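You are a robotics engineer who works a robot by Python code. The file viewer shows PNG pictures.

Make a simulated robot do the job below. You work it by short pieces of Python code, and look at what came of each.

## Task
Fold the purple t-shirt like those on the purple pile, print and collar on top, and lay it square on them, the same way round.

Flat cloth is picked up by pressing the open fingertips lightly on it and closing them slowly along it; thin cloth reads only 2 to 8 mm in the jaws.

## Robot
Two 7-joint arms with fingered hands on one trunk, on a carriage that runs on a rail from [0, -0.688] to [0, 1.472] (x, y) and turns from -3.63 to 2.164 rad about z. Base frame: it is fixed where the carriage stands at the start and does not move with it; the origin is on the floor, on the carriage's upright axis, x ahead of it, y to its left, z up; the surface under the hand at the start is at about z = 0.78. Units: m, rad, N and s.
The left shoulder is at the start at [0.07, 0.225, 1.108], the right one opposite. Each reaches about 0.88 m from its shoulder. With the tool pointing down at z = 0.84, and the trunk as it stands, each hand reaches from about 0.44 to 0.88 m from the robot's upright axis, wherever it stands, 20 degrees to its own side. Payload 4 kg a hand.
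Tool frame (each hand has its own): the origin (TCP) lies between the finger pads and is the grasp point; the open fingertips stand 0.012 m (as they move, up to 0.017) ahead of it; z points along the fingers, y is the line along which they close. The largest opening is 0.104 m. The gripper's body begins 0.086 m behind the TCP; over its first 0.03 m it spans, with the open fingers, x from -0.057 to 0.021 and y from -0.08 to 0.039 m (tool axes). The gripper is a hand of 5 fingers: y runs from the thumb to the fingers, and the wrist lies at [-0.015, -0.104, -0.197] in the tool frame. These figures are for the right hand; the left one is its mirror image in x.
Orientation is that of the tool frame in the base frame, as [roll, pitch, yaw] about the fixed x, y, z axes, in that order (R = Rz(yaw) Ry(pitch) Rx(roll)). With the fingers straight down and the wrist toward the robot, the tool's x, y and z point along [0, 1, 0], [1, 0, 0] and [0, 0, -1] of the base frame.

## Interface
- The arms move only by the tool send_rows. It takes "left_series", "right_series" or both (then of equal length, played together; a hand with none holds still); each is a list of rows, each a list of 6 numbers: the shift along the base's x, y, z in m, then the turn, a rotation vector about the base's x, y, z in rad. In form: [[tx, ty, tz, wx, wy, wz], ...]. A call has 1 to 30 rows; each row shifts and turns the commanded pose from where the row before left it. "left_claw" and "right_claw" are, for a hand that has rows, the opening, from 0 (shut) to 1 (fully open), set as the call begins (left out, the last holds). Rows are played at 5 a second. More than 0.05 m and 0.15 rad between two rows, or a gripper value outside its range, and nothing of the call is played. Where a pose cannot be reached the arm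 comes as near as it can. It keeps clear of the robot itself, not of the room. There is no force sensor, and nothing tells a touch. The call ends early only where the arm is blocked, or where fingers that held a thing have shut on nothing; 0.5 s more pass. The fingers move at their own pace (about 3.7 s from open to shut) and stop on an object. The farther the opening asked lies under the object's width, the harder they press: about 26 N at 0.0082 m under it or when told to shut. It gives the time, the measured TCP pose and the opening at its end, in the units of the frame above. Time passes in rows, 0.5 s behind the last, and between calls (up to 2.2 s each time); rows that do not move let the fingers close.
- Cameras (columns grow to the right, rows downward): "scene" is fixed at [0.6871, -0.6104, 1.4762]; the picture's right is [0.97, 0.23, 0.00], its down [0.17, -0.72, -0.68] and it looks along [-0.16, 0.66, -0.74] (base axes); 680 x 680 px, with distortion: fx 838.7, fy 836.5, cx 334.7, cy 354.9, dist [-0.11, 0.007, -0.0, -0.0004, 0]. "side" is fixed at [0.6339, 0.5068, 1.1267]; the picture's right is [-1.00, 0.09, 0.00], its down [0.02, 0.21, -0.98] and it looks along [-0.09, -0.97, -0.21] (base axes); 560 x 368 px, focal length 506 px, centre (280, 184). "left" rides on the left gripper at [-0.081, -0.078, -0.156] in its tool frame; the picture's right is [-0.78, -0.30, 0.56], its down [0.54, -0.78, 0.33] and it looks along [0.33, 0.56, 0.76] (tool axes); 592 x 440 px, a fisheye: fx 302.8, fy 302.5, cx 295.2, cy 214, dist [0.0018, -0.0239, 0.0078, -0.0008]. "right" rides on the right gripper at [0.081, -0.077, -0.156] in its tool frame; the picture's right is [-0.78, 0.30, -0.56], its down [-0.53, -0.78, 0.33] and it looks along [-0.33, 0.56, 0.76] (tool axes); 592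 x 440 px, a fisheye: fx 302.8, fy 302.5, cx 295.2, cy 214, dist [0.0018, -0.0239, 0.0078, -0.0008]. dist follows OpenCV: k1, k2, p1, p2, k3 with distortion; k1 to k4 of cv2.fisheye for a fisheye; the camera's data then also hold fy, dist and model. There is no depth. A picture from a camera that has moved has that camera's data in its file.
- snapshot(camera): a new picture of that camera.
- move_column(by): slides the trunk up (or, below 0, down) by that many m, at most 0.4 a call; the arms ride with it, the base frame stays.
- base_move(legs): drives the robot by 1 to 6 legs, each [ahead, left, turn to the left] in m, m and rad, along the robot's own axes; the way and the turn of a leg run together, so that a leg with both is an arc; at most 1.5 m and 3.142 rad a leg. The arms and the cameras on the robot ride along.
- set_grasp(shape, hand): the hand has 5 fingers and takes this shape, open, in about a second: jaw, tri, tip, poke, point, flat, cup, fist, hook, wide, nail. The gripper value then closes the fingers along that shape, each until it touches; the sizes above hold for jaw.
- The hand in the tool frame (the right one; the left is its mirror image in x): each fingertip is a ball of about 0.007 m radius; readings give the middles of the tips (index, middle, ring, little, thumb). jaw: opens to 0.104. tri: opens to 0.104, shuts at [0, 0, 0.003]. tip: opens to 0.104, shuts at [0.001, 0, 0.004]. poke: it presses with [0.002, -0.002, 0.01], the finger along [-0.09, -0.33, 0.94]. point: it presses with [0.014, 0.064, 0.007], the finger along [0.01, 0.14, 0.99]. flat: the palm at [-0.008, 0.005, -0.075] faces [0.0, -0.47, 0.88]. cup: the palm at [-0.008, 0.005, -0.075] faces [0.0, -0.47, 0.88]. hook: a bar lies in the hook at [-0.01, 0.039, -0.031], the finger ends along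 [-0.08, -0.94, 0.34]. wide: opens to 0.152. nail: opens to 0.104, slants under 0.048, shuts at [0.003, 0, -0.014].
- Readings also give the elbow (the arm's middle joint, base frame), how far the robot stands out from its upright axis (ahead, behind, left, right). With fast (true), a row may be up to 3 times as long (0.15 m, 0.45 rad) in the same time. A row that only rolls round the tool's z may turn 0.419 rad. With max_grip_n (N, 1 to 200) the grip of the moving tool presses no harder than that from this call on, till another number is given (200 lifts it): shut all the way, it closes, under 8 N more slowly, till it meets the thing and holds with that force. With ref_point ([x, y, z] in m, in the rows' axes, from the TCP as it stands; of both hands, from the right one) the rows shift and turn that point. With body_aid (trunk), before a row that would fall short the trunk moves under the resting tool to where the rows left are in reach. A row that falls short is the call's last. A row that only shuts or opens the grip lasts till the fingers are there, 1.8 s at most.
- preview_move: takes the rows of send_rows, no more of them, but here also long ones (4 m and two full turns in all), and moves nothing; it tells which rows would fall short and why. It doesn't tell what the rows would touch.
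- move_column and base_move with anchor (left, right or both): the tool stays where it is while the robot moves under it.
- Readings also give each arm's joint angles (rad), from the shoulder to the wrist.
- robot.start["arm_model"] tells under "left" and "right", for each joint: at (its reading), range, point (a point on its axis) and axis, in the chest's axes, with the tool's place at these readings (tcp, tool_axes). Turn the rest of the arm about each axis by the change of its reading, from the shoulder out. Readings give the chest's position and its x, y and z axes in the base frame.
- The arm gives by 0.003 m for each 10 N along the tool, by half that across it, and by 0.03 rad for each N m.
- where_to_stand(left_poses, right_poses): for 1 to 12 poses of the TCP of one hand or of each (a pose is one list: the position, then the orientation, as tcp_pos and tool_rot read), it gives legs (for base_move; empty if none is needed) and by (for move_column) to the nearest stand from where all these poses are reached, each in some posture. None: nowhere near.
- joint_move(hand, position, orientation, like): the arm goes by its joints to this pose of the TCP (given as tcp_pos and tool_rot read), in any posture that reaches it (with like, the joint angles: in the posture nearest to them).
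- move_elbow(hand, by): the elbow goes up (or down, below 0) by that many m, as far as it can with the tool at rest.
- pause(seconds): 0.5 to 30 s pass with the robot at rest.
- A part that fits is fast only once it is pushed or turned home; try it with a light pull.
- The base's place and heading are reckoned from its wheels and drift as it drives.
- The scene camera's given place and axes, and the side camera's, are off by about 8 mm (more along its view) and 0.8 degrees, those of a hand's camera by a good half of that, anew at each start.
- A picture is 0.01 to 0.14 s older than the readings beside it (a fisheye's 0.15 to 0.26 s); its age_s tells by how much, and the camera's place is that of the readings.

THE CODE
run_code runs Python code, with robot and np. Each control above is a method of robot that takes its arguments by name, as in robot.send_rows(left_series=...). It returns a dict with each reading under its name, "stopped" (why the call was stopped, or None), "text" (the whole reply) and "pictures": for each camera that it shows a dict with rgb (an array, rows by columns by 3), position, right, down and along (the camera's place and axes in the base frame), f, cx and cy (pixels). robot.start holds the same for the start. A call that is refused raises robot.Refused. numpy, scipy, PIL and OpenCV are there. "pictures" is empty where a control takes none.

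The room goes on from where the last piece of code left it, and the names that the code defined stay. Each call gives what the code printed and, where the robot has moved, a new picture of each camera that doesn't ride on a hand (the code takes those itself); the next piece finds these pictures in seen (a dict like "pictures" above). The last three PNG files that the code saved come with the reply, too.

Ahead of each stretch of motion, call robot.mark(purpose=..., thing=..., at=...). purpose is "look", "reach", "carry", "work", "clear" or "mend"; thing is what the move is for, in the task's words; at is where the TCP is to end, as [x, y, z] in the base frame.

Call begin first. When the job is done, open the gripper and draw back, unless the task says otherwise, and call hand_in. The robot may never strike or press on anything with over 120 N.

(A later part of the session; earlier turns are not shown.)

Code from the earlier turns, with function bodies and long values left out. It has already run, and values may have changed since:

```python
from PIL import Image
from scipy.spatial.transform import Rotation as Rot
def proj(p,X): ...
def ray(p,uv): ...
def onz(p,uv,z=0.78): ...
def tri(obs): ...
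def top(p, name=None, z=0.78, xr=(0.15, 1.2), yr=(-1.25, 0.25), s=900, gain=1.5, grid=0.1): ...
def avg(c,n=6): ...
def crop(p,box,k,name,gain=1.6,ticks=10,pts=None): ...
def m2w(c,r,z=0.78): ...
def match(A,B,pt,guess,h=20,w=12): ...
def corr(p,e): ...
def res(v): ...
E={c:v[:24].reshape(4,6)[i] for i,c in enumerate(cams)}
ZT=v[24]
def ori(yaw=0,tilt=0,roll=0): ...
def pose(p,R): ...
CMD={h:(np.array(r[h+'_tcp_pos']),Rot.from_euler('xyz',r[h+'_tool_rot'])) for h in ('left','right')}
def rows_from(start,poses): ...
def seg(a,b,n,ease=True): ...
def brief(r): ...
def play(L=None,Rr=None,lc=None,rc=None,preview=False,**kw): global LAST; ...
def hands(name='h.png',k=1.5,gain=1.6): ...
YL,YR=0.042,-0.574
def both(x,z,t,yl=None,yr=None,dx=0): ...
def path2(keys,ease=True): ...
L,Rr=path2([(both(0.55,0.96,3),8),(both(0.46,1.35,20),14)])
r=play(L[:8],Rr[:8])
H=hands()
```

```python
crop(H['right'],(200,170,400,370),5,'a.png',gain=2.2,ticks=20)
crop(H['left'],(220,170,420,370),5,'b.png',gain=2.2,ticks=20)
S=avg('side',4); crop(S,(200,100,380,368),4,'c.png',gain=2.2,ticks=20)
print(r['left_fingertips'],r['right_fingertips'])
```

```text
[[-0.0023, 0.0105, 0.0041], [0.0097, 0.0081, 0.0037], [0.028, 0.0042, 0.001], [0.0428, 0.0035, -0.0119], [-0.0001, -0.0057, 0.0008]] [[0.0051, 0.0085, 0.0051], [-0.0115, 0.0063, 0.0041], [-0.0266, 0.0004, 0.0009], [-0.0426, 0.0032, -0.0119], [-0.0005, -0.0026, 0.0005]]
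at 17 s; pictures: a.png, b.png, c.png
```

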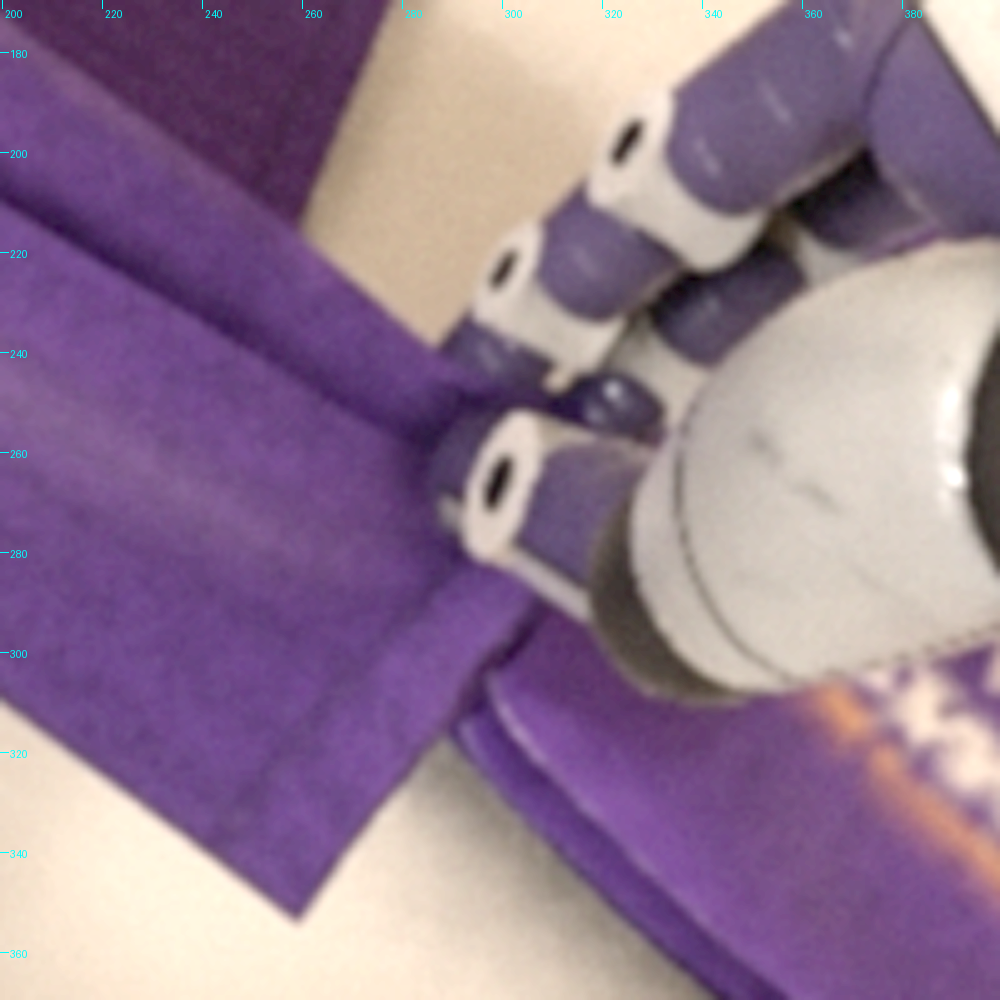

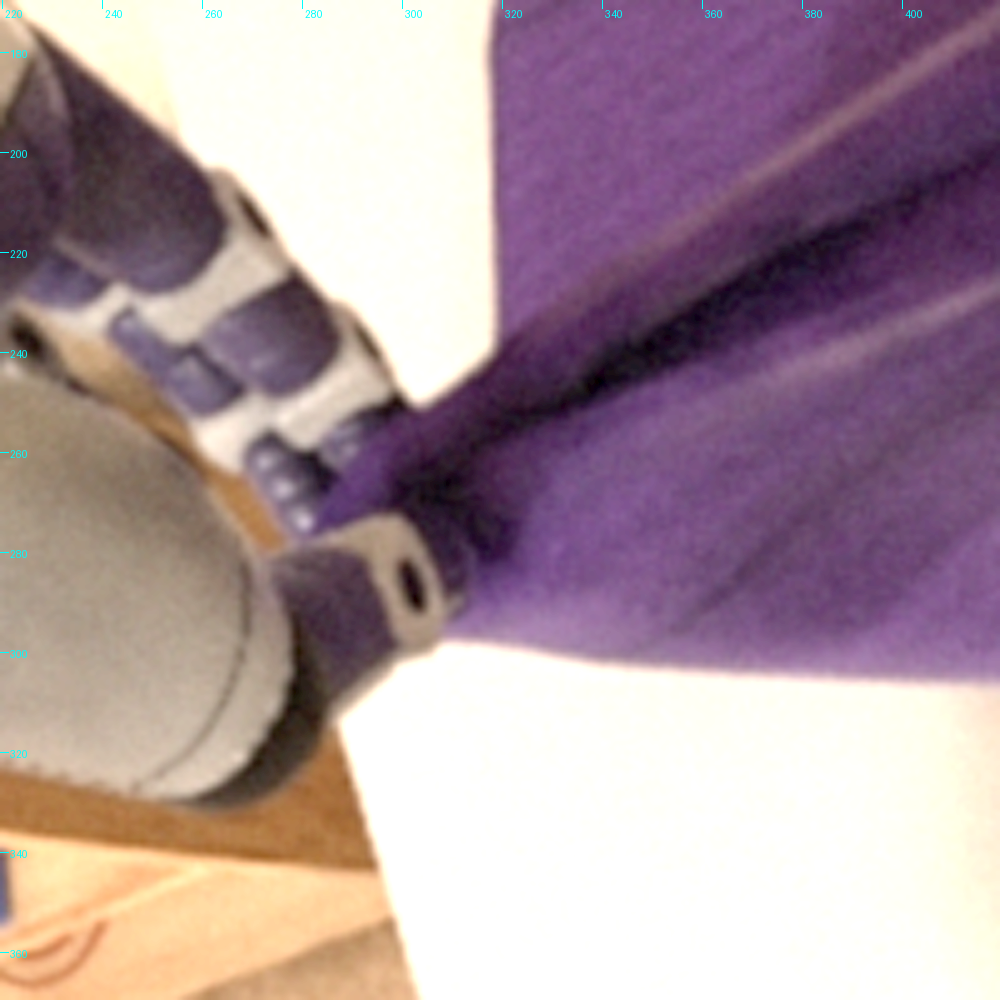

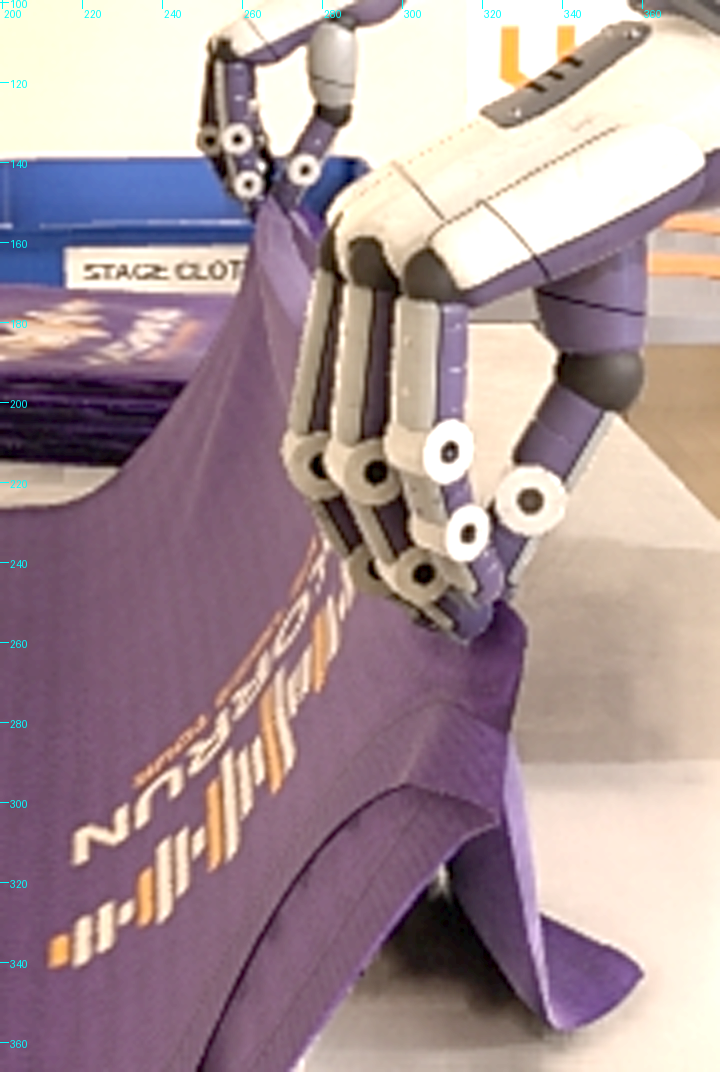

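```python
robot.mark(purpose='work',thing='purple t-shirt',at=[0.46,-0.574,1.33])
L,Rr=path2([(both(0.47,1.33,12),16)])
r=play(L,Rr)
H=hands(); print(r['left_fingertips'],r['right_fingertips'])
```

```text
t 20.3 stopped None chest [0.0001, -0.2589, 1.1077]
left [0.4699 0.0414 1.3304] err mm [-0.1 -0.6  0.4] rot err [-0.002  0.004 -0.004] grip 0.0042 q [2.258, 0.942, -1.141, 1.641, 1.494, -1.869, 0.665] elb [0.231, 0.23, 1.25]
right [ 0.4703 -0.5743  1.3298] err mm [ 0.3 -0.3 -0.2] rot err [ 0.003  0.004 -0.001] grip 0.0 q [2.283, 0.976, -1.18, 1.628, -1.634, 1.847, -2.508] elb [0.221, -0.755, 1.248]
["left joints allow a turn about the tool's z of: [1.745, -1.745]", "right joints allow a turn about the tool's z of: [1.745, -0.349]"]
[[-0.0023, 0.0105, 0.0041], [0.0097, 0.0081, 0.0037], [0.028, 0.0042, 0.001], [0.0428, 0.0035, -0.0119], [-0.0001, -0.0057, 0.0008]] [[0.0061, 0.0088, 0.0051], [-0.0112, 0.0074, 0.0042], [-0.0267, -0.0004, 0.0003], [-0.0413, 0.003, -0.0118], [0.0005, -0.0032, 0.0011]]
at 21 s; pictures: scene, side, h.png
```

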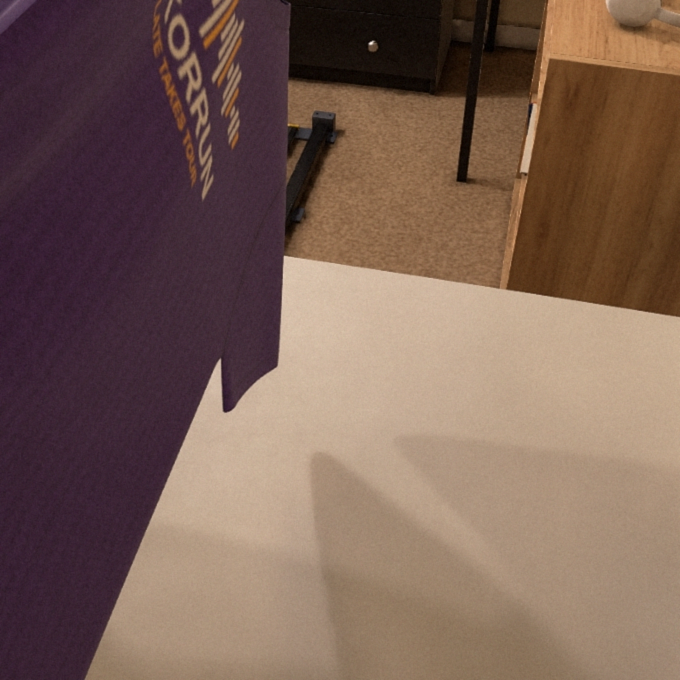

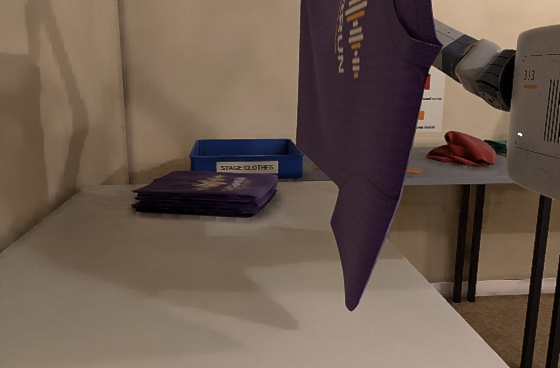

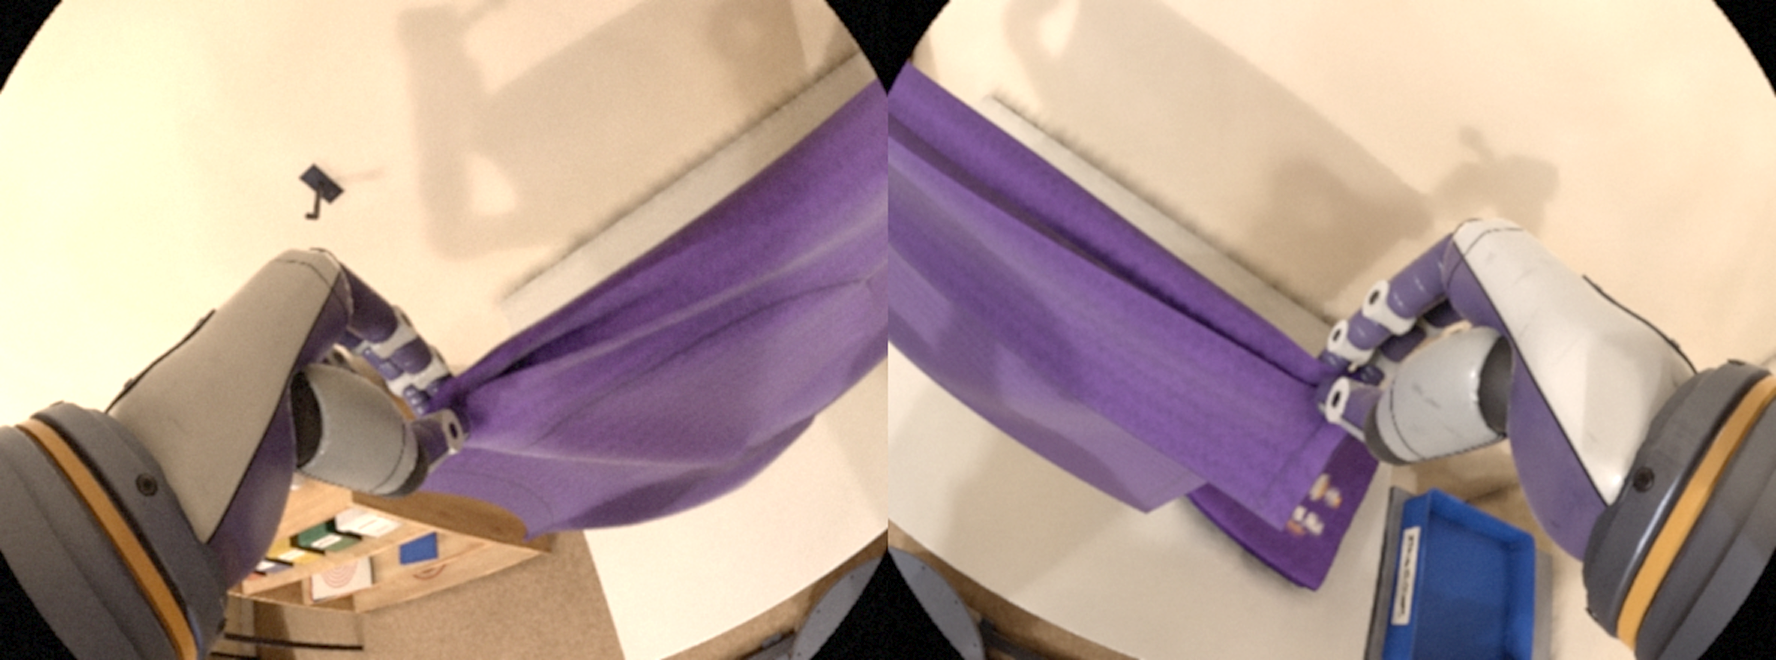

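```python
def cam(c,n=3): return corr(avg(c,n),E[c])
sd=cam('side'); sc=cam('scene'); rt=corr(H['right'],E['right']); lf=corr(H['left'],E['left'])
for n,o in {'tip':[(sd,(351,310)),(sc,(278,366))],'lower':[(sd,(332,224)),(sc,(227,411))],'armpit':[(sd,(339,188)),(sc,(220,358))],'hem':[(sd,(297,147)),(rt,(172,341))],'collar':[(sd,(443,45)),(lf,(351,361))]}.items():
    X,e=tri(o); print(n,np.round(X,3),e)
crop(sd,(260,0,480,330),3,'a.png',gain=2.2,ticks=20)
```

```text
tip [ 0.491 -0.058  0.833] [array([-1.8,  0.6]), array([-2.1, -1. ])]
lower [ 0.489 -0.184  0.907] [array([ 0.5, -0.2]), array([0.8, 0.5])]
armpit [ 0.484 -0.173  0.963] [array([-0.3,  0.1]), array([-0.6, -0.3])]
hem [ 0.485 -0.591  0.96 ] [array([1.3, 0.4]), array([ 0.9, -1.4])]
collar [0.463 0.106 1.143] [array([3.1, 0.3]), array([ 0.1, -1.9])]
at 22 s; pictures: a.png
```

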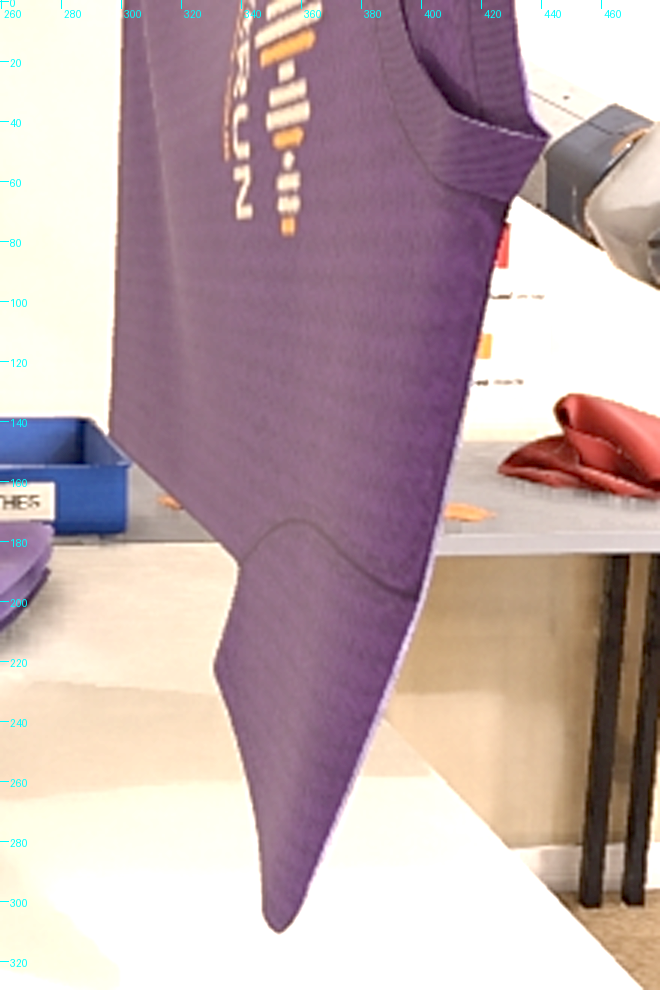

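```python
AM=robot.start['arm_model']
def fk(h,q,full=False):
    m=AM[h]; R=np.eye(3); t=np.zeros(3); pts=[]; axs=[]
    for i in range(7):
        a=np.array(m['axis'][i]); a/=np.linalg.norm(a); p=np.array(m['point'][i])
        pts.append(R@p+t); axs.append(R@a)
        Ri=Rot.from_rotvec(a*(q[i]-m['at'][i])).as_matrix()
        t=R@(p-Ri@p)+t; R=R@Ri
    Tm=Rot.from_matrix(np.array(m['tool_axes']).T).as_matrix()
    o=(R@np.array(m['tcp'])+t,R@Tm)
    return o+(np.array(pts),np.array(axs)) if full else o
for h in ('left','right'):
    p,R=fk(h,r[h+'_joint angles']); print(p+r['chest position'],r[h+'_tcp_pos'])
def ik(h,p,R,base,q0,it=60):
    # base=(y,heading,chest z)
    B=Rot.from_euler('z',base[1],degrees=True).as_matrix(); pc=B.T@(np.asarray(p)-[0,base[0],base[2]]); Rc=B.T@R.as_matrix()
    rg=np.array(AM[h]['range']); q=np.array(q0,float); mid=rg.mean(1); hw=(rg[:,1]-rg[:,0])/2
    for k in range(it):
        pp,RR,pts,axs=fk(h,q,True)
        e=np.r_[pc-pp,0.3*Rot.from_matrix(Rc@RR.T).as_rotvec()]
        J=np.vstack([np.cross(axs,pp-pts).T,0.3*axs.T])
        Ji=J.T@np.linalg.inv(J@J.T+1e-4*np.eye(6))
        u=(q-mid)/hw; g=-0.25*u**7
        dq=Ji@e+(np.eye(7)-Ji@J)@g*(k<it-10)
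        dq*=min(1,0.25/max(np.abs(dq).max(),1e-9)); q=np.clip(q+dq,rg[:,0],rg[:,1])
    pp,RR,pts,axs=fk(h,q,True)
    return q,np.linalg.norm(np.r_[pc-pp,0.3*Rot.from_matrix(Rc@RR.T).as_rotvec()]),np.min(hw-np.abs(q-mid)),B@pts[3]+[0,base[0],base[2]]
qL=[1.147,1.133,-1.422,1.923,0.773,-0.988,1.002]; qR=[0.81,1.11,-1.002,1.908,-2.384,1.065,-2.306]; qRf=[0.81,1.11,-1.002,1.908,0.76,-1.065,0.835]
for xa in (0.38,0.45):
  for by,hd in ((-0.688,30),(-0.688,45),(-0.688,60),(-0.55,30),(-0.55,45),(-0.55,60),(-0.4,45),(-0.4,60)):
    b=(by,hd,1.108); s=f'{xa} {by} {hd}: '
    for h,x,q0 in (('left',xa+0.025,qL),('right',xa+0.24,qR),('right',xa+0.24,qRf)):
        q,e,m,el=ik(h,(x,-0.26,0.795),ori(90),b,q0); s+=f' | e{e:.3f} m{m:.2f} {np.round(q,1)}'
    print(s)
```

```text
[0.46981791 0.04114067 1.33067411] [0.4699, 0.0414, 1.3304]
[ 0.4704057  -0.57466624  1.33003426] [0.4703, -0.5743, 1.3298]
0.38 -0.688 30:  | e0.000 m0.31 [ 1.5  0.5 -1.9  1.7  1.  -1.7  2.3] | e0.278 m0.00 [ 1.3 -0.1 -1.2  0.3 -1.6  0.9 -3. ] | e0.019 m0.04 [ 1.4 -0.3 -1.1  0.1  1.5 -1.  -0.9]
0.38 -0.688 45:  | e0.000 m0.35 [ 1.5  0.1 -1.8  1.4  1.  -1.7  2.2] | e0.190 m0.00 [ 1.3  0.4 -1.3  0.8 -1.6  0.9 -3. ] | e0.000 m0.76 [ 1.2  0.4 -1.1  0.8  1.4 -1.  -0.5]
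0.38 -0.688 60:  | e0.000 m0.18 [ 1.4 -0.2 -1.7  1.1  0.8 -1.6  1.9] | e0.123 m0.00 [ 1.3  0.9 -1.4  1.2 -1.6  0.8 -3. ] | e0.000 m1.05 [ 1.   0.8 -1.   1.2  1.4 -1.  -0.3]
0.38 -0.55 30:  | e0.000 m0.28 [ 1.6  0.2 -2.   1.7  1.3 -1.7  2.7] | e0.199 m0.00 [ 1.3  0.4 -1.3  1.  -1.6  0.9 -3. ] | e0.000 m0.76 [ 1.2  0.4 -1.1  1.1  1.4 -1.  -0.5]
0.38 -0.55 45:  | e0.000 m0.26 [ 1.6 -0.1 -1.9  1.5  1.2 -1.7  2.5] | e0.142 m0.00 [ 1.2  0.8 -1.4  1.4 -1.6  0.8 -3. ] | e0.000 m1.02 [ 1.   0.8 -1.1  1.4  1.4 -1.  -0.3]
0.38 -0.55 60:  | e0.008 m0.00 [ 1.4 -0.4 -1.8  1.2  0.9 -1.8  2.2] | e0.122 m0.00 [ 1.   1.3 -1.2  1.6 -1.6  0.8 -3. ] | e0.000 m0.89 [ 0.8  1.2 -1.   1.6  1.5 -0.8 -0.3]
0.38 -0.4 45:  | e0.038 m0.00 [ 1.4 -0.4 -1.8  1.4  1.2 -1.9  2.6] | e0.185 m0.00 [ 0.8  1.2 -1.   1.7 -1.6  0.9 -3. ] | e0.000 m0.81 [ 0.8  1.2 -1.   1.7  1.6 -0.9 -0.5]
0.38 -0.4 60:  | e0.172 m0.00 [ 1.2 -0.4 -1.7  1.2  0.9 -2.   2.4] | e0.221 m0.00 [ 1.2  1.7 -1.6  1.8 -1.3  0.6 -3. ] | e0.000 m0.67 [ 0.7  1.7 -1.2  1.8  1.9 -0.5 -0.6]
0.45 -0.688 30:  | e0.000 m0.34 [ 1.5  0.3 -1.8  1.4  1.  -1.7  2.2] | e0.315 m0.04 [ 1.3 -0.1 -1.1  0.3 -1.6  0.9 -3. ] | e0.076 m0.00 [ 1.4 -0.2 -1.   0.   1.5 -1.  -1. ]
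0.45 -0.688 45:  | e0.000 m0.33 [ 1.4 -0.1 -1.7  1.   0.9 -1.6  1.9] | e0.343 m0.00 [ 1.4  0.1 -1.1  0.1 -1.5  1.  -3. ] | e0.010 m0.26 [ 1.3  0.2 -1.   0.3  1.5 -1.  -0.9]
0.45 -0.688 60:  | e0.087 m0.00 [ 1.3 -0.4 -1.6  0.6  0.7 -1.5  1.7] | e0.236 m0.00 [ 1.2  0.7 -1.1  0.8 -1.6  1.  -3. ] | e0.000 m0.83 [ 1.1  0.7 -1.   0.9  1.5 -1.  -0.6]
0.45 -0.55 30:  | e0.000 m0.30 [ 1.6  0.  -1.9  1.4  1.2 -1.7  2.5] | e0.373 m0.00 [ 1.4  0.  -1.1  0.2 -1.5  1.1 -3. ] | e0.000 m0.54 [ 1.3  0.2 -1.   0.6  1.5 -1.1 -0.9]
0.45 -0.55 45:  | e0.000 m0.12 [ 1.4 -0.3 -1.8  1.1  1.  -1.7  2.2] | e0.240 m0.00 [ 1.2  0.7 -1.1  1.  -1.6  1.  -3. ] | e0.000 m0.96 [ 1.1  0.7 -1.   1.1  1.5 -1.  -0.6]
0.45 -0.55 60:  | e0.146 m0.00 [ 1.3 -0.4 -1.6  0.8  0.7 -1.8  2. ] | e0.211 m0.00 [ 0.8  1.1 -0.8  1.3 -1.6  1.  -3. ] | e0.000 m1.08 [ 0.9  1.2 -0.9  1.3  1.6 -0.9 -0.5]
0.45 -0.4 45:  | e0.120 m0.00 [ 1.3 -0.4 -1.7  1.   1.  -1.9  2.3] | e0.259 m0.00 [ 0.8  1.  -0.8  1.3 -1.5  1.1 -3. ] | e0.000 m1.01 [ 0.9  1.1 -0.9  1.4  1.7 -1.  -0.7]
0.45 -0.4 60:  | e0.276 m0.00 [ 1.2 -0.4 -1.7  1.   0.7 -2.   2.2] | e0.301 m0.00 [ 0.6  1.5 -0.9  1.5 -1.1  0.8 -3. ] | e0.000 m0.77 [ 0.7  1.6 -1.1  1.6  2.1 -0.7 -0.9]
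at 22 s; pictures: none, as the robot has not moved
```

```python
from scipy.interpolate import PchipInterpolator
def curve(keys,step=0.025):
    K=np.array(keys,float); s=np.r_[0,np.cumsum(np.hypot(np.diff(K[:,0]),np.diff(K[:,1])))]
    f=PchipInterpolator(s,K); n=int(np.ceil(s[-1]/step))
    t=np.arange(1,n+1)/n; t=0.75*t+0.25*(3*t*t-2*t**3)
    ps=[both(*f(u*s[-1])) for u in t]
    return [p[0] for p in ps],[p[1] for p in ps]
L,Rr=curve([(0.47,1.33,12),(0.40,1.32,20),(0.385,1.295,22),(0.50,1.172,20),(0.585,1.10,20),(0.65,1.04,20)])
print(len(L))
pv=play(L,Rr,preview=True)
L2,R2=curve([(0.65,1.04,20),(0.51,0.92,25),(0.39,0.805,35)],0.05)
pv=play(L[::2]+L2,Rr[::2]+R2,preview=True)
```

```text
19
every row is in reach
left fingertips at the last pose, as now bent (base frame): [[0.661, 0.04, 1.04], [0.659, 0.052, 1.039], [0.654, 0.07, 1.041], [0.65, 0.085, 1.053], [0.645, 0.042, 1.037]]
right fingertips at the last pose, as now bent (base frame): [[0.66, -0.568, 1.038], [0.658, -0.586, 1.038], [0.651, -0.602, 1.039], [0.648, -0.617, 1.052], [0.648, -0.574, 1.038]]
right hand would fall short: row 15 (row 15: joint 5 at its end (1 is at the shoulder); short by 0.023 m and 0.017 rad; another posture of the arm reaches the last pose; with body_aid the robot looks for a place from which the rows are in reach)
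left fingertips at the last pose, as now bent (base frame): [[0.4, 0.04, 0.808], [0.399, 0.052, 0.807], [0.394, 0.07, 0.807], [0.386, 0.085, 0.817], [0.386, 0.042, 0.801]]
right fingertips at the last pose, as now bent (base frame): [[0.4, -0.568, 0.806], [0.398, -0.586, 0.806], [0.391, -0.602, 0.804], [0.385, -0.617, 0.816], [0.388, -0.574, 0.802]]
at 22 s; pictures: scene, side
```

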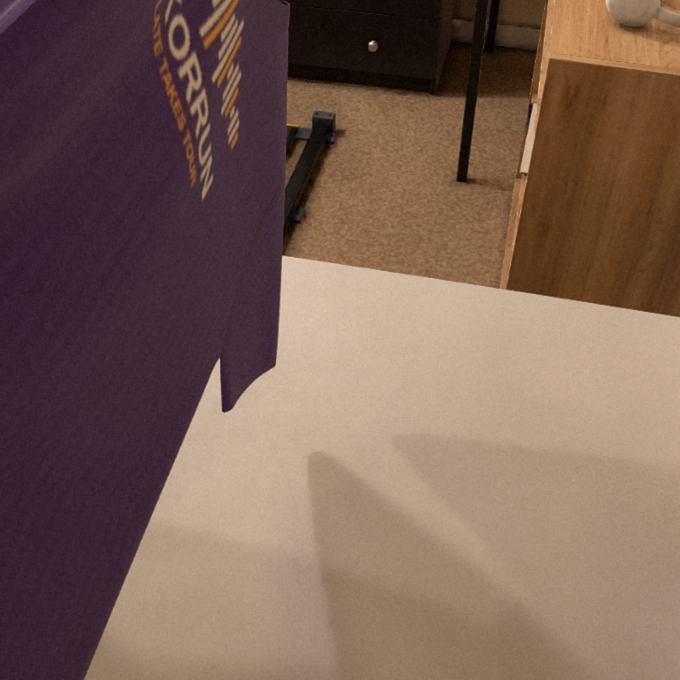

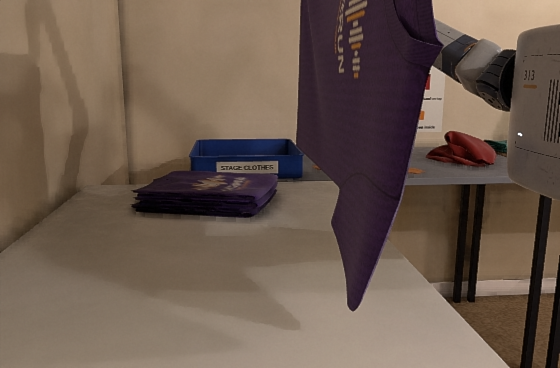

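```python
robot.mark(purpose='work',thing='purple t-shirt',at=[0.65,-0.574,1.04])
r=play(L,Rr)
H=hands(); print(r['left_fingertips'],r['right_fingertips'])
```

```text
t 26.1 stopped None chest [-0.0004, -0.2589, 1.1073]
left [0.6492 0.0415 1.0403] err mm [-0.8 -0.5  0.3] rot err [ 0.     0.001 -0.004] grip 0.0038 q [1.686, 1.094, -1.466, 1.84, 0.955, -1.047, 0.89] elb [0.242, 0.259, 1.129]
right [ 0.6502 -0.5748  1.0398] err mm [ 0.2 -0.8 -0.2] rot err [-0.002 -0.001 -0.003] grip 0.0 q [1.696, 1.119, -1.484, 1.824, -2.171, 1.021, -2.278] elb [0.235, -0.781, 1.13]
["left joints allow a turn about the tool's z of: [3.316, -2.443]", "right joints allow a turn about the tool's z of: [5.585, -0.349]"]
[[-0.0023, 0.0105, 0.0041], [0.0097, 0.0081, 0.0037], [0.028, 0.0042, 0.001], [0.0428, 0.0035, -0.0119], [-0.0001, -0.0057, 0.0008]] [[0.0061, 0.0088, 0.0051], [-0.0112, 0.0074, 0.0042], [-0.0267, -0.0004, 0.0003], [-0.0413, 0.003, -0.0118], [0.0005, -0.0032, 0.0011]]
at 27 s; pictures: scene, side, h.png
```

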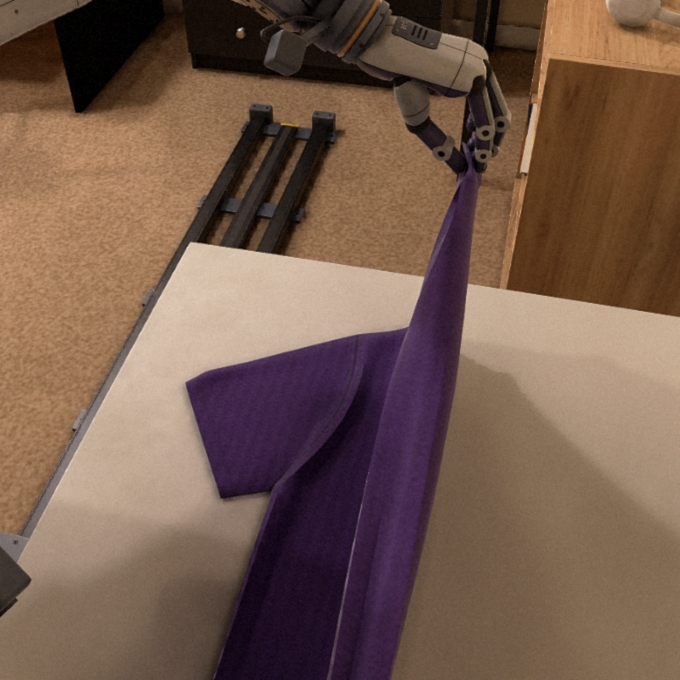

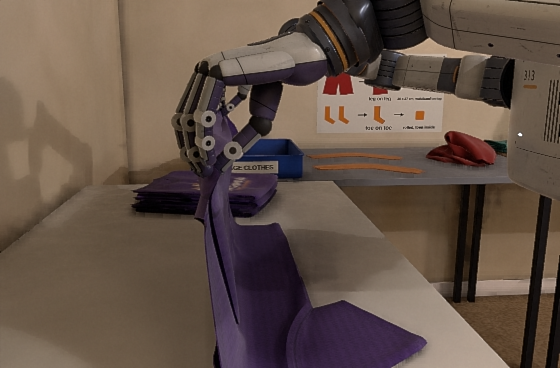

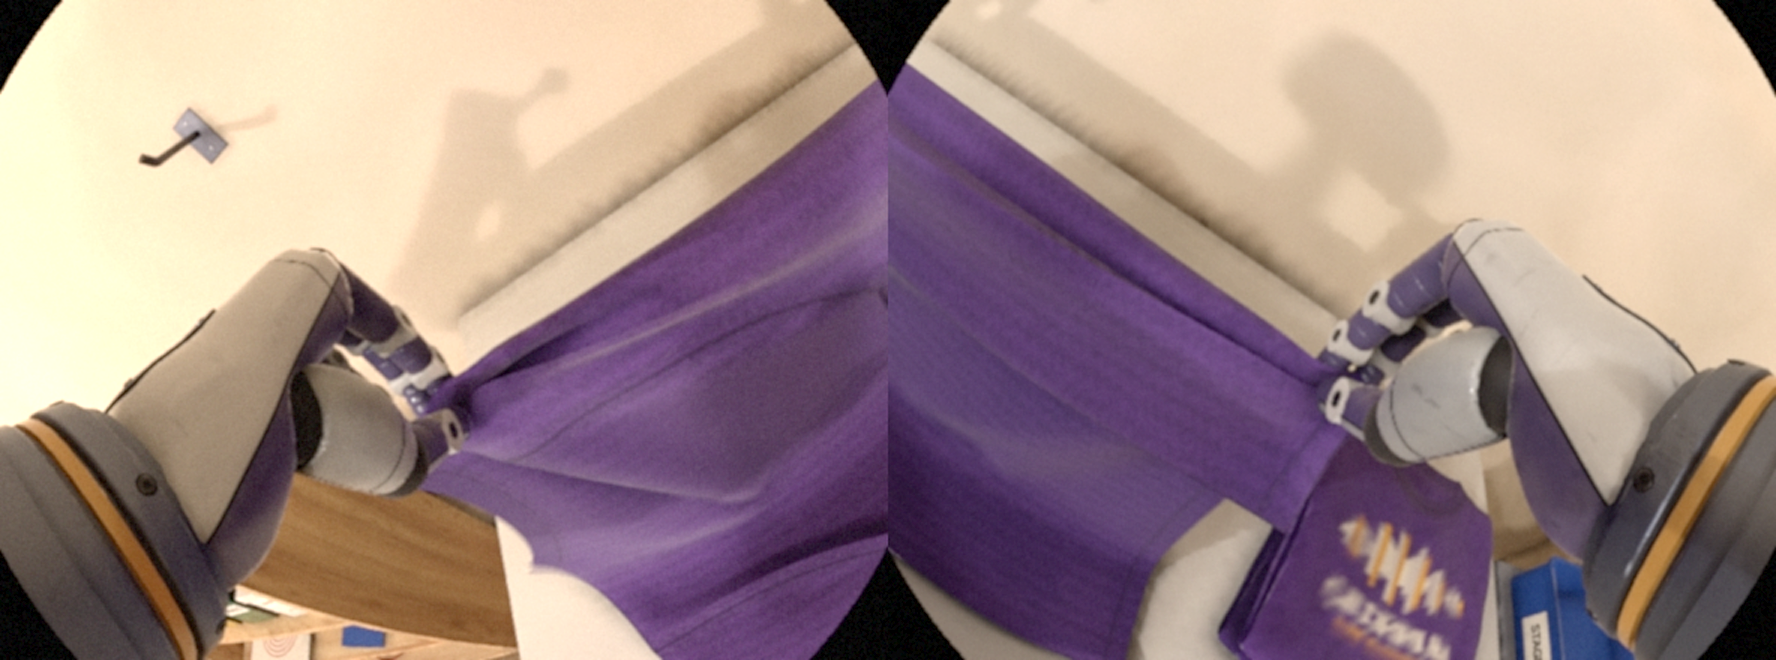

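```python
sd=cam('side'); sc=cam('scene'); rt=corr(H['right'],E['right']); lf=corr(H['left'],E['left'])
def tops(ps,name,z=ZT,xr=(0.3,0.8),yr=(-0.7,0.18),s=1100,gain=2.0,grid=0.05):
    ims=[np.array(top(p,z=z,xr=xr,yr=yr,s=s,gain=gain,grid=grid)) for p in ps]
    Image.fromarray(np.concatenate(ims,0)).save(name)
tops([sc,sd,rt],'a.png',s=1000)
crop(sd,(170,160,440,368),4,'b.png',gain=2.4,ticks=20)
top(rt,'c.png',z=0.838,xr=(0.45,1.0),yr=(-1.1,-0.55),s=1400)
q0=r['right_joint angles']
for cz in (1.108,1.03,0.96):
    for t in (15,25,35,45):
        q,e,m,el=ik('right',(0.39,-0.574,0.805),ori(0,t),(-0.259,0,cz),q0); print(cz,t,round(e,3),round(m,2),np.round(q,2),np.round(el,2))
```

```text
1.108 15 0.1 0.0 [ 1.15  1.63 -1.83  2.51 -2.86  0.91 -1.57] [ 0.07 -0.82  1.1 ]
1.108 25 0.251 0.0 [ 1.07  1.64 -1.91  2.51 -2.86  1.06 -1.33] [ 0.06 -0.82  1.1 ]
1.108 35 0.433 0.0 [ 0.8   1.64 -1.87  2.51 -2.86  1.44 -1.19] [ 0.06 -0.82  1.11]
1.108 45 0.583 0.0 [ 0.8   1.58 -2.05  2.51 -2.86  1.89 -1.17] [ 0.07 -0.82  1.09]
1.03 15 0.068 0.0 [ 1.39  1.77 -1.73  2.51 -2.72  0.92 -1.87] [ 0.02 -0.82  1.04]
1.03 25 0.087 0.0 [ 2.18  2.06 -2.54  2.51 -2.86  0.89 -2.11] [-0.04 -0.79  0.93]
1.03 35 0.088 0.0 [ 2.3   2.39 -2.57  2.51 -2.86  0.7  -2.35] [-0.1  -0.72  0.86]
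1.03 45 0.635 0.0 [ 0.15  1.88 -1.35  2.51 -2.86  2.01 -0.97] [ 0.06 -0.81  1.11]
0.96 15 0.082 0.0 [ 1.44  1.82 -1.4   2.51 -2.3   1.01 -2.06] [ 0.01 -0.82  0.97]
0.96 25 0.131 0.0 [ 1.68  1.96 -1.78  2.51 -2.62  0.9  -2.  ] [-0.04 -0.81  0.94]
0.96 35 0.154 0.0 [ 2.14  2.24 -2.3   2.51 -2.8   0.82 -2.25] [-0.09 -0.76  0.84]
0.96 45 0.145 0.0 [ 2.3   2.57 -2.52  2.51 -2.86  0.63 -2.56] [-0.13 -0.68  0.76]
at 27 s; pictures: a.png, b.png, c.png
```

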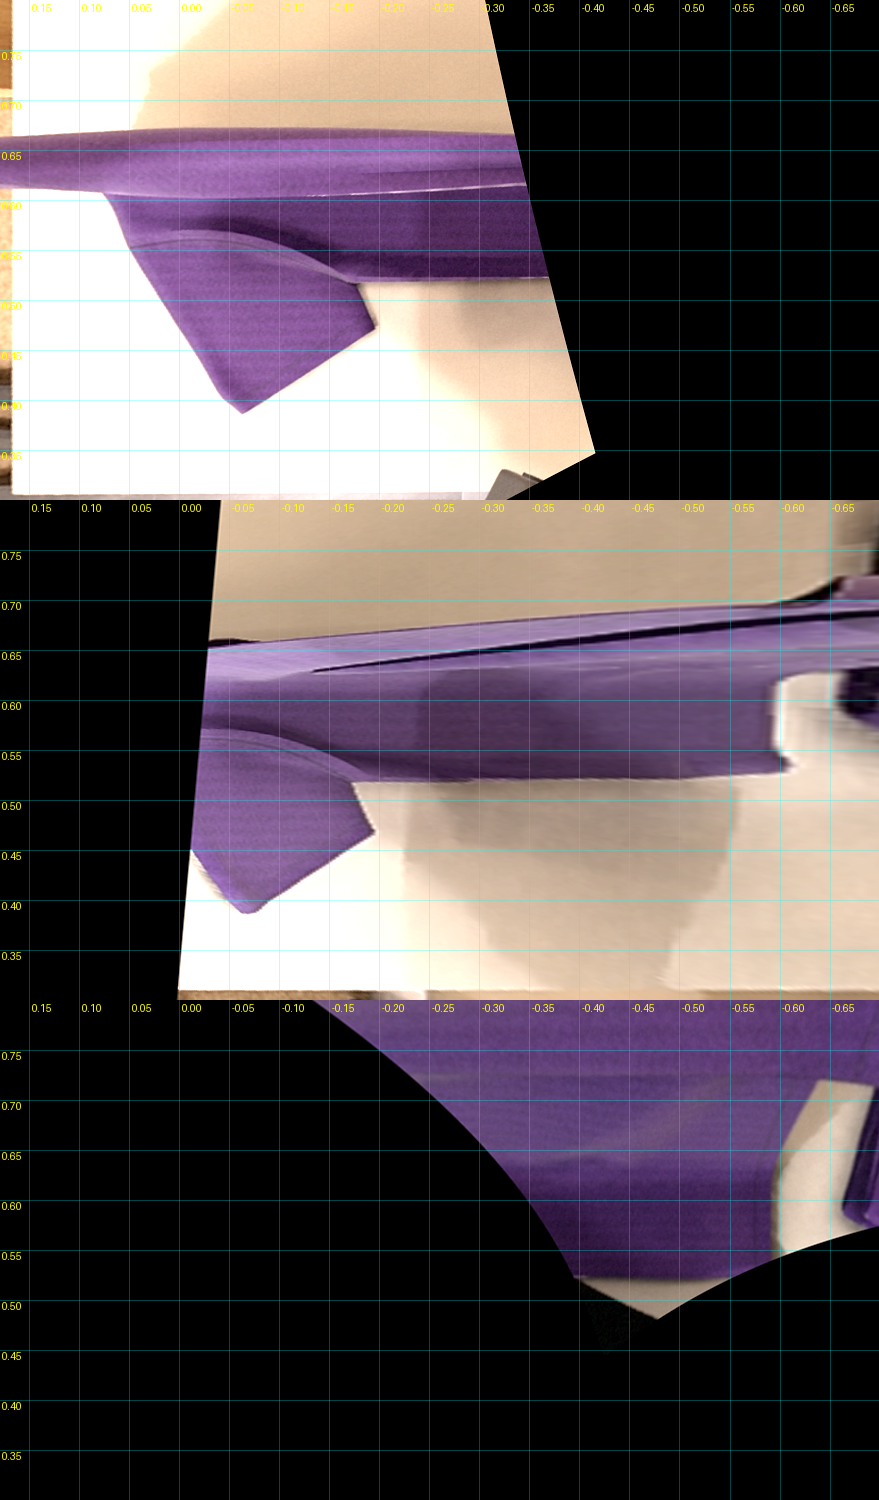

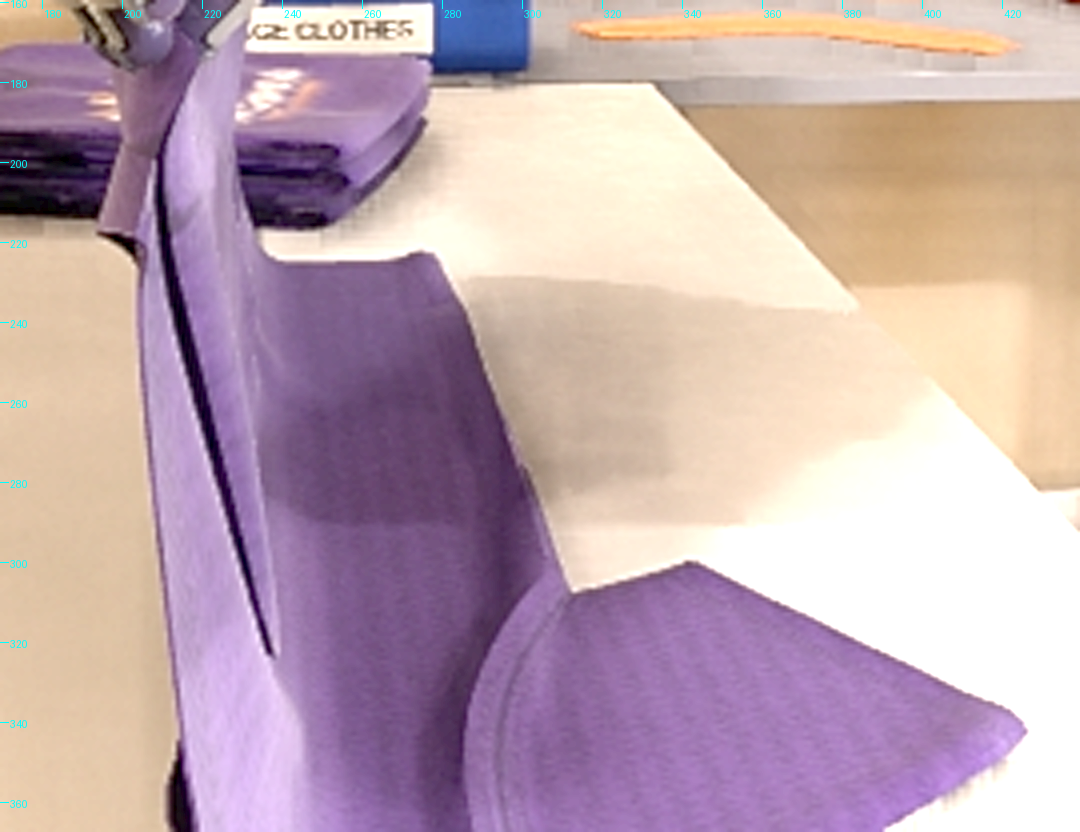

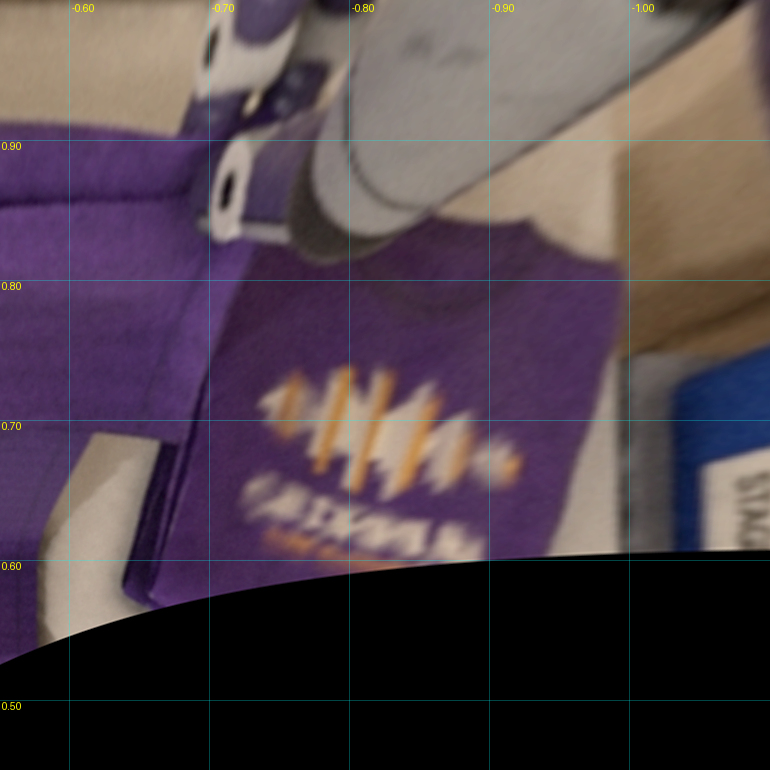

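```python
def pv2(L,Rr):
    r=robot.preview_move(left_series=rows_from(CMD['left'],L),right_series=rows_from(CMD['right'],Rr))
    return [l for l in r['text'].split('\n') if 'fingertips' not in l]
for xe in (0.37,0.39,0.41):
    for t in (0,10,18):
        L2,R2=curve([(0.65,1.04,20),(0.51,0.92,max(t,12)),(xe,0.803,t)],0.04)
        print(xe,t,pv2(L2,R2))
```

```text
0.37 0 ['every row is in reach']
0.37 10 ['left hand would fall short: row 9, 10 (row 9: joint 4 at its end (1 is at the shoulder); short by 0.024 m and 0.0 rad; the last pose is in reach with the trunk moved by 0.05 m; with body_aid the robot looks for a place from which the rows are in reach)', 'right hand would fall short: row 10 (row 10: joint 4, 5 at its end (1 is at the shoulder); short by 0.031 m and 0.0 rad; the last pose is in reach with the trunk moved by 0.05 m; with body_aid the robot looks for a place from which the rows are in reach)']
0.37 18 ['left hand would fall short: row 8, 9, 10 (row 8: joint 4 at its end (1 is at the shoulder); short by 0.017 m and 0.0 rad; the last pose is in reach with the trunk moved by 0.05 m; with body_aid the robot looks for a place from which the rows are in reach)', 'right hand would fall short: row 9, 10 (row 9: joint 4 at its end (1 is at the shoulder); short by 0.032 m and 0.0 rad; the last pose is in reach with the trunk moved by 0.05 m; with body_aid the robot looks for a place from which the rows are in reach)']
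0.39 0 ['every row is in reach']
0.39 10 ['every row is in reach']
0.39 18 ['left hand would fall short: row 8, 9 (row 8: joint 4 at its end (1 is at the shoulder); short by 0.013 m and 0.0 rad; the last pose is in reach with the trunk moved by 0.05 m; with body_aid the robot looks for a place from which the rows are in reach)']
0.41 0 ['every row is in reach']
0.41 10 ['every row is in reach']
0.41 18 ['every row is in reach']
at 27 s; pictures: scene, side
```

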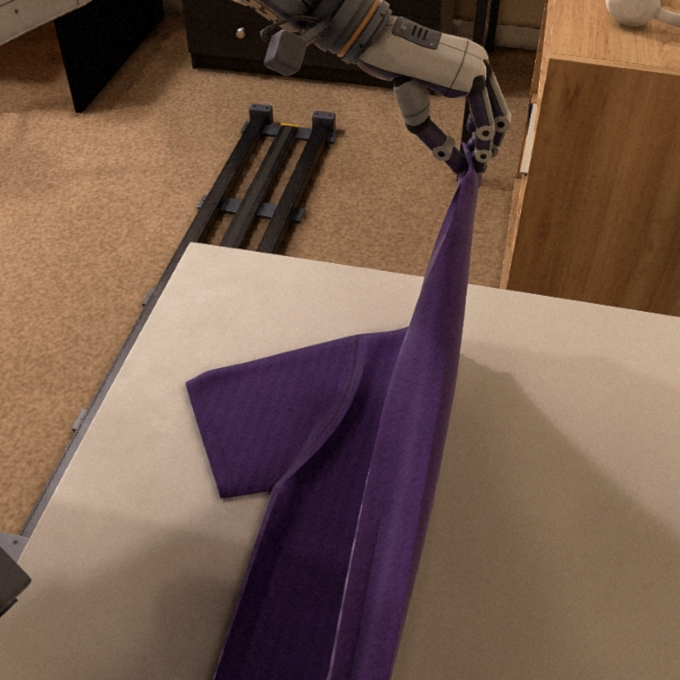

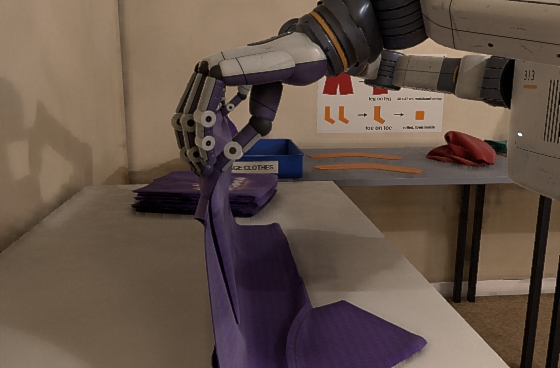

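```python
robot.mark(purpose='work',thing='purple t-shirt',at=[0.49,-0.574,0.862])
La,Ra=curve([(0.65,1.04,20),(0.672,1.03,19)],0.012)
Lb,Rb=curve([(0.672,1.03,19),(0.62,0.992,17),(0.53,0.893,13),(0.49,0.862,12)],0.02)
r=play(La+Lb,Ra+Rb)
H=hands(); sd=cam('side'); crop(sd,(170,160,440,368),4,'b.png',gain=2.4,ticks=20)
```

```text
t 31.1 stopped None chest [0.0, -0.2589, 1.1079]
left [0.489  0.0418 0.8619] err mm [-1.  -0.2 -0.1] rot err [-0.002 -0.003 -0.002] grip 0.0038 q [1.344, 1.41, -1.614, 2.325, 0.541, -0.979, 1.257] elb [0.142, 0.299, 1.09]
right [ 0.4895 -0.5749  0.8614] err mm [-0.5 -0.9 -0.6] rot err [ 0.005 -0.002 -0.004] grip 0.0 q [1.342, 1.447, -1.611, 2.306, -2.578, 0.937, -1.918] elb [0.13, -0.819, 1.093]
["left joints allow a turn about the tool's z of: [4.014, -1.745]", "right joints allow a turn about the tool's z of: [5.411, -0.524]"]
at 32 s; pictures: scene, side, h.png, b.png
```

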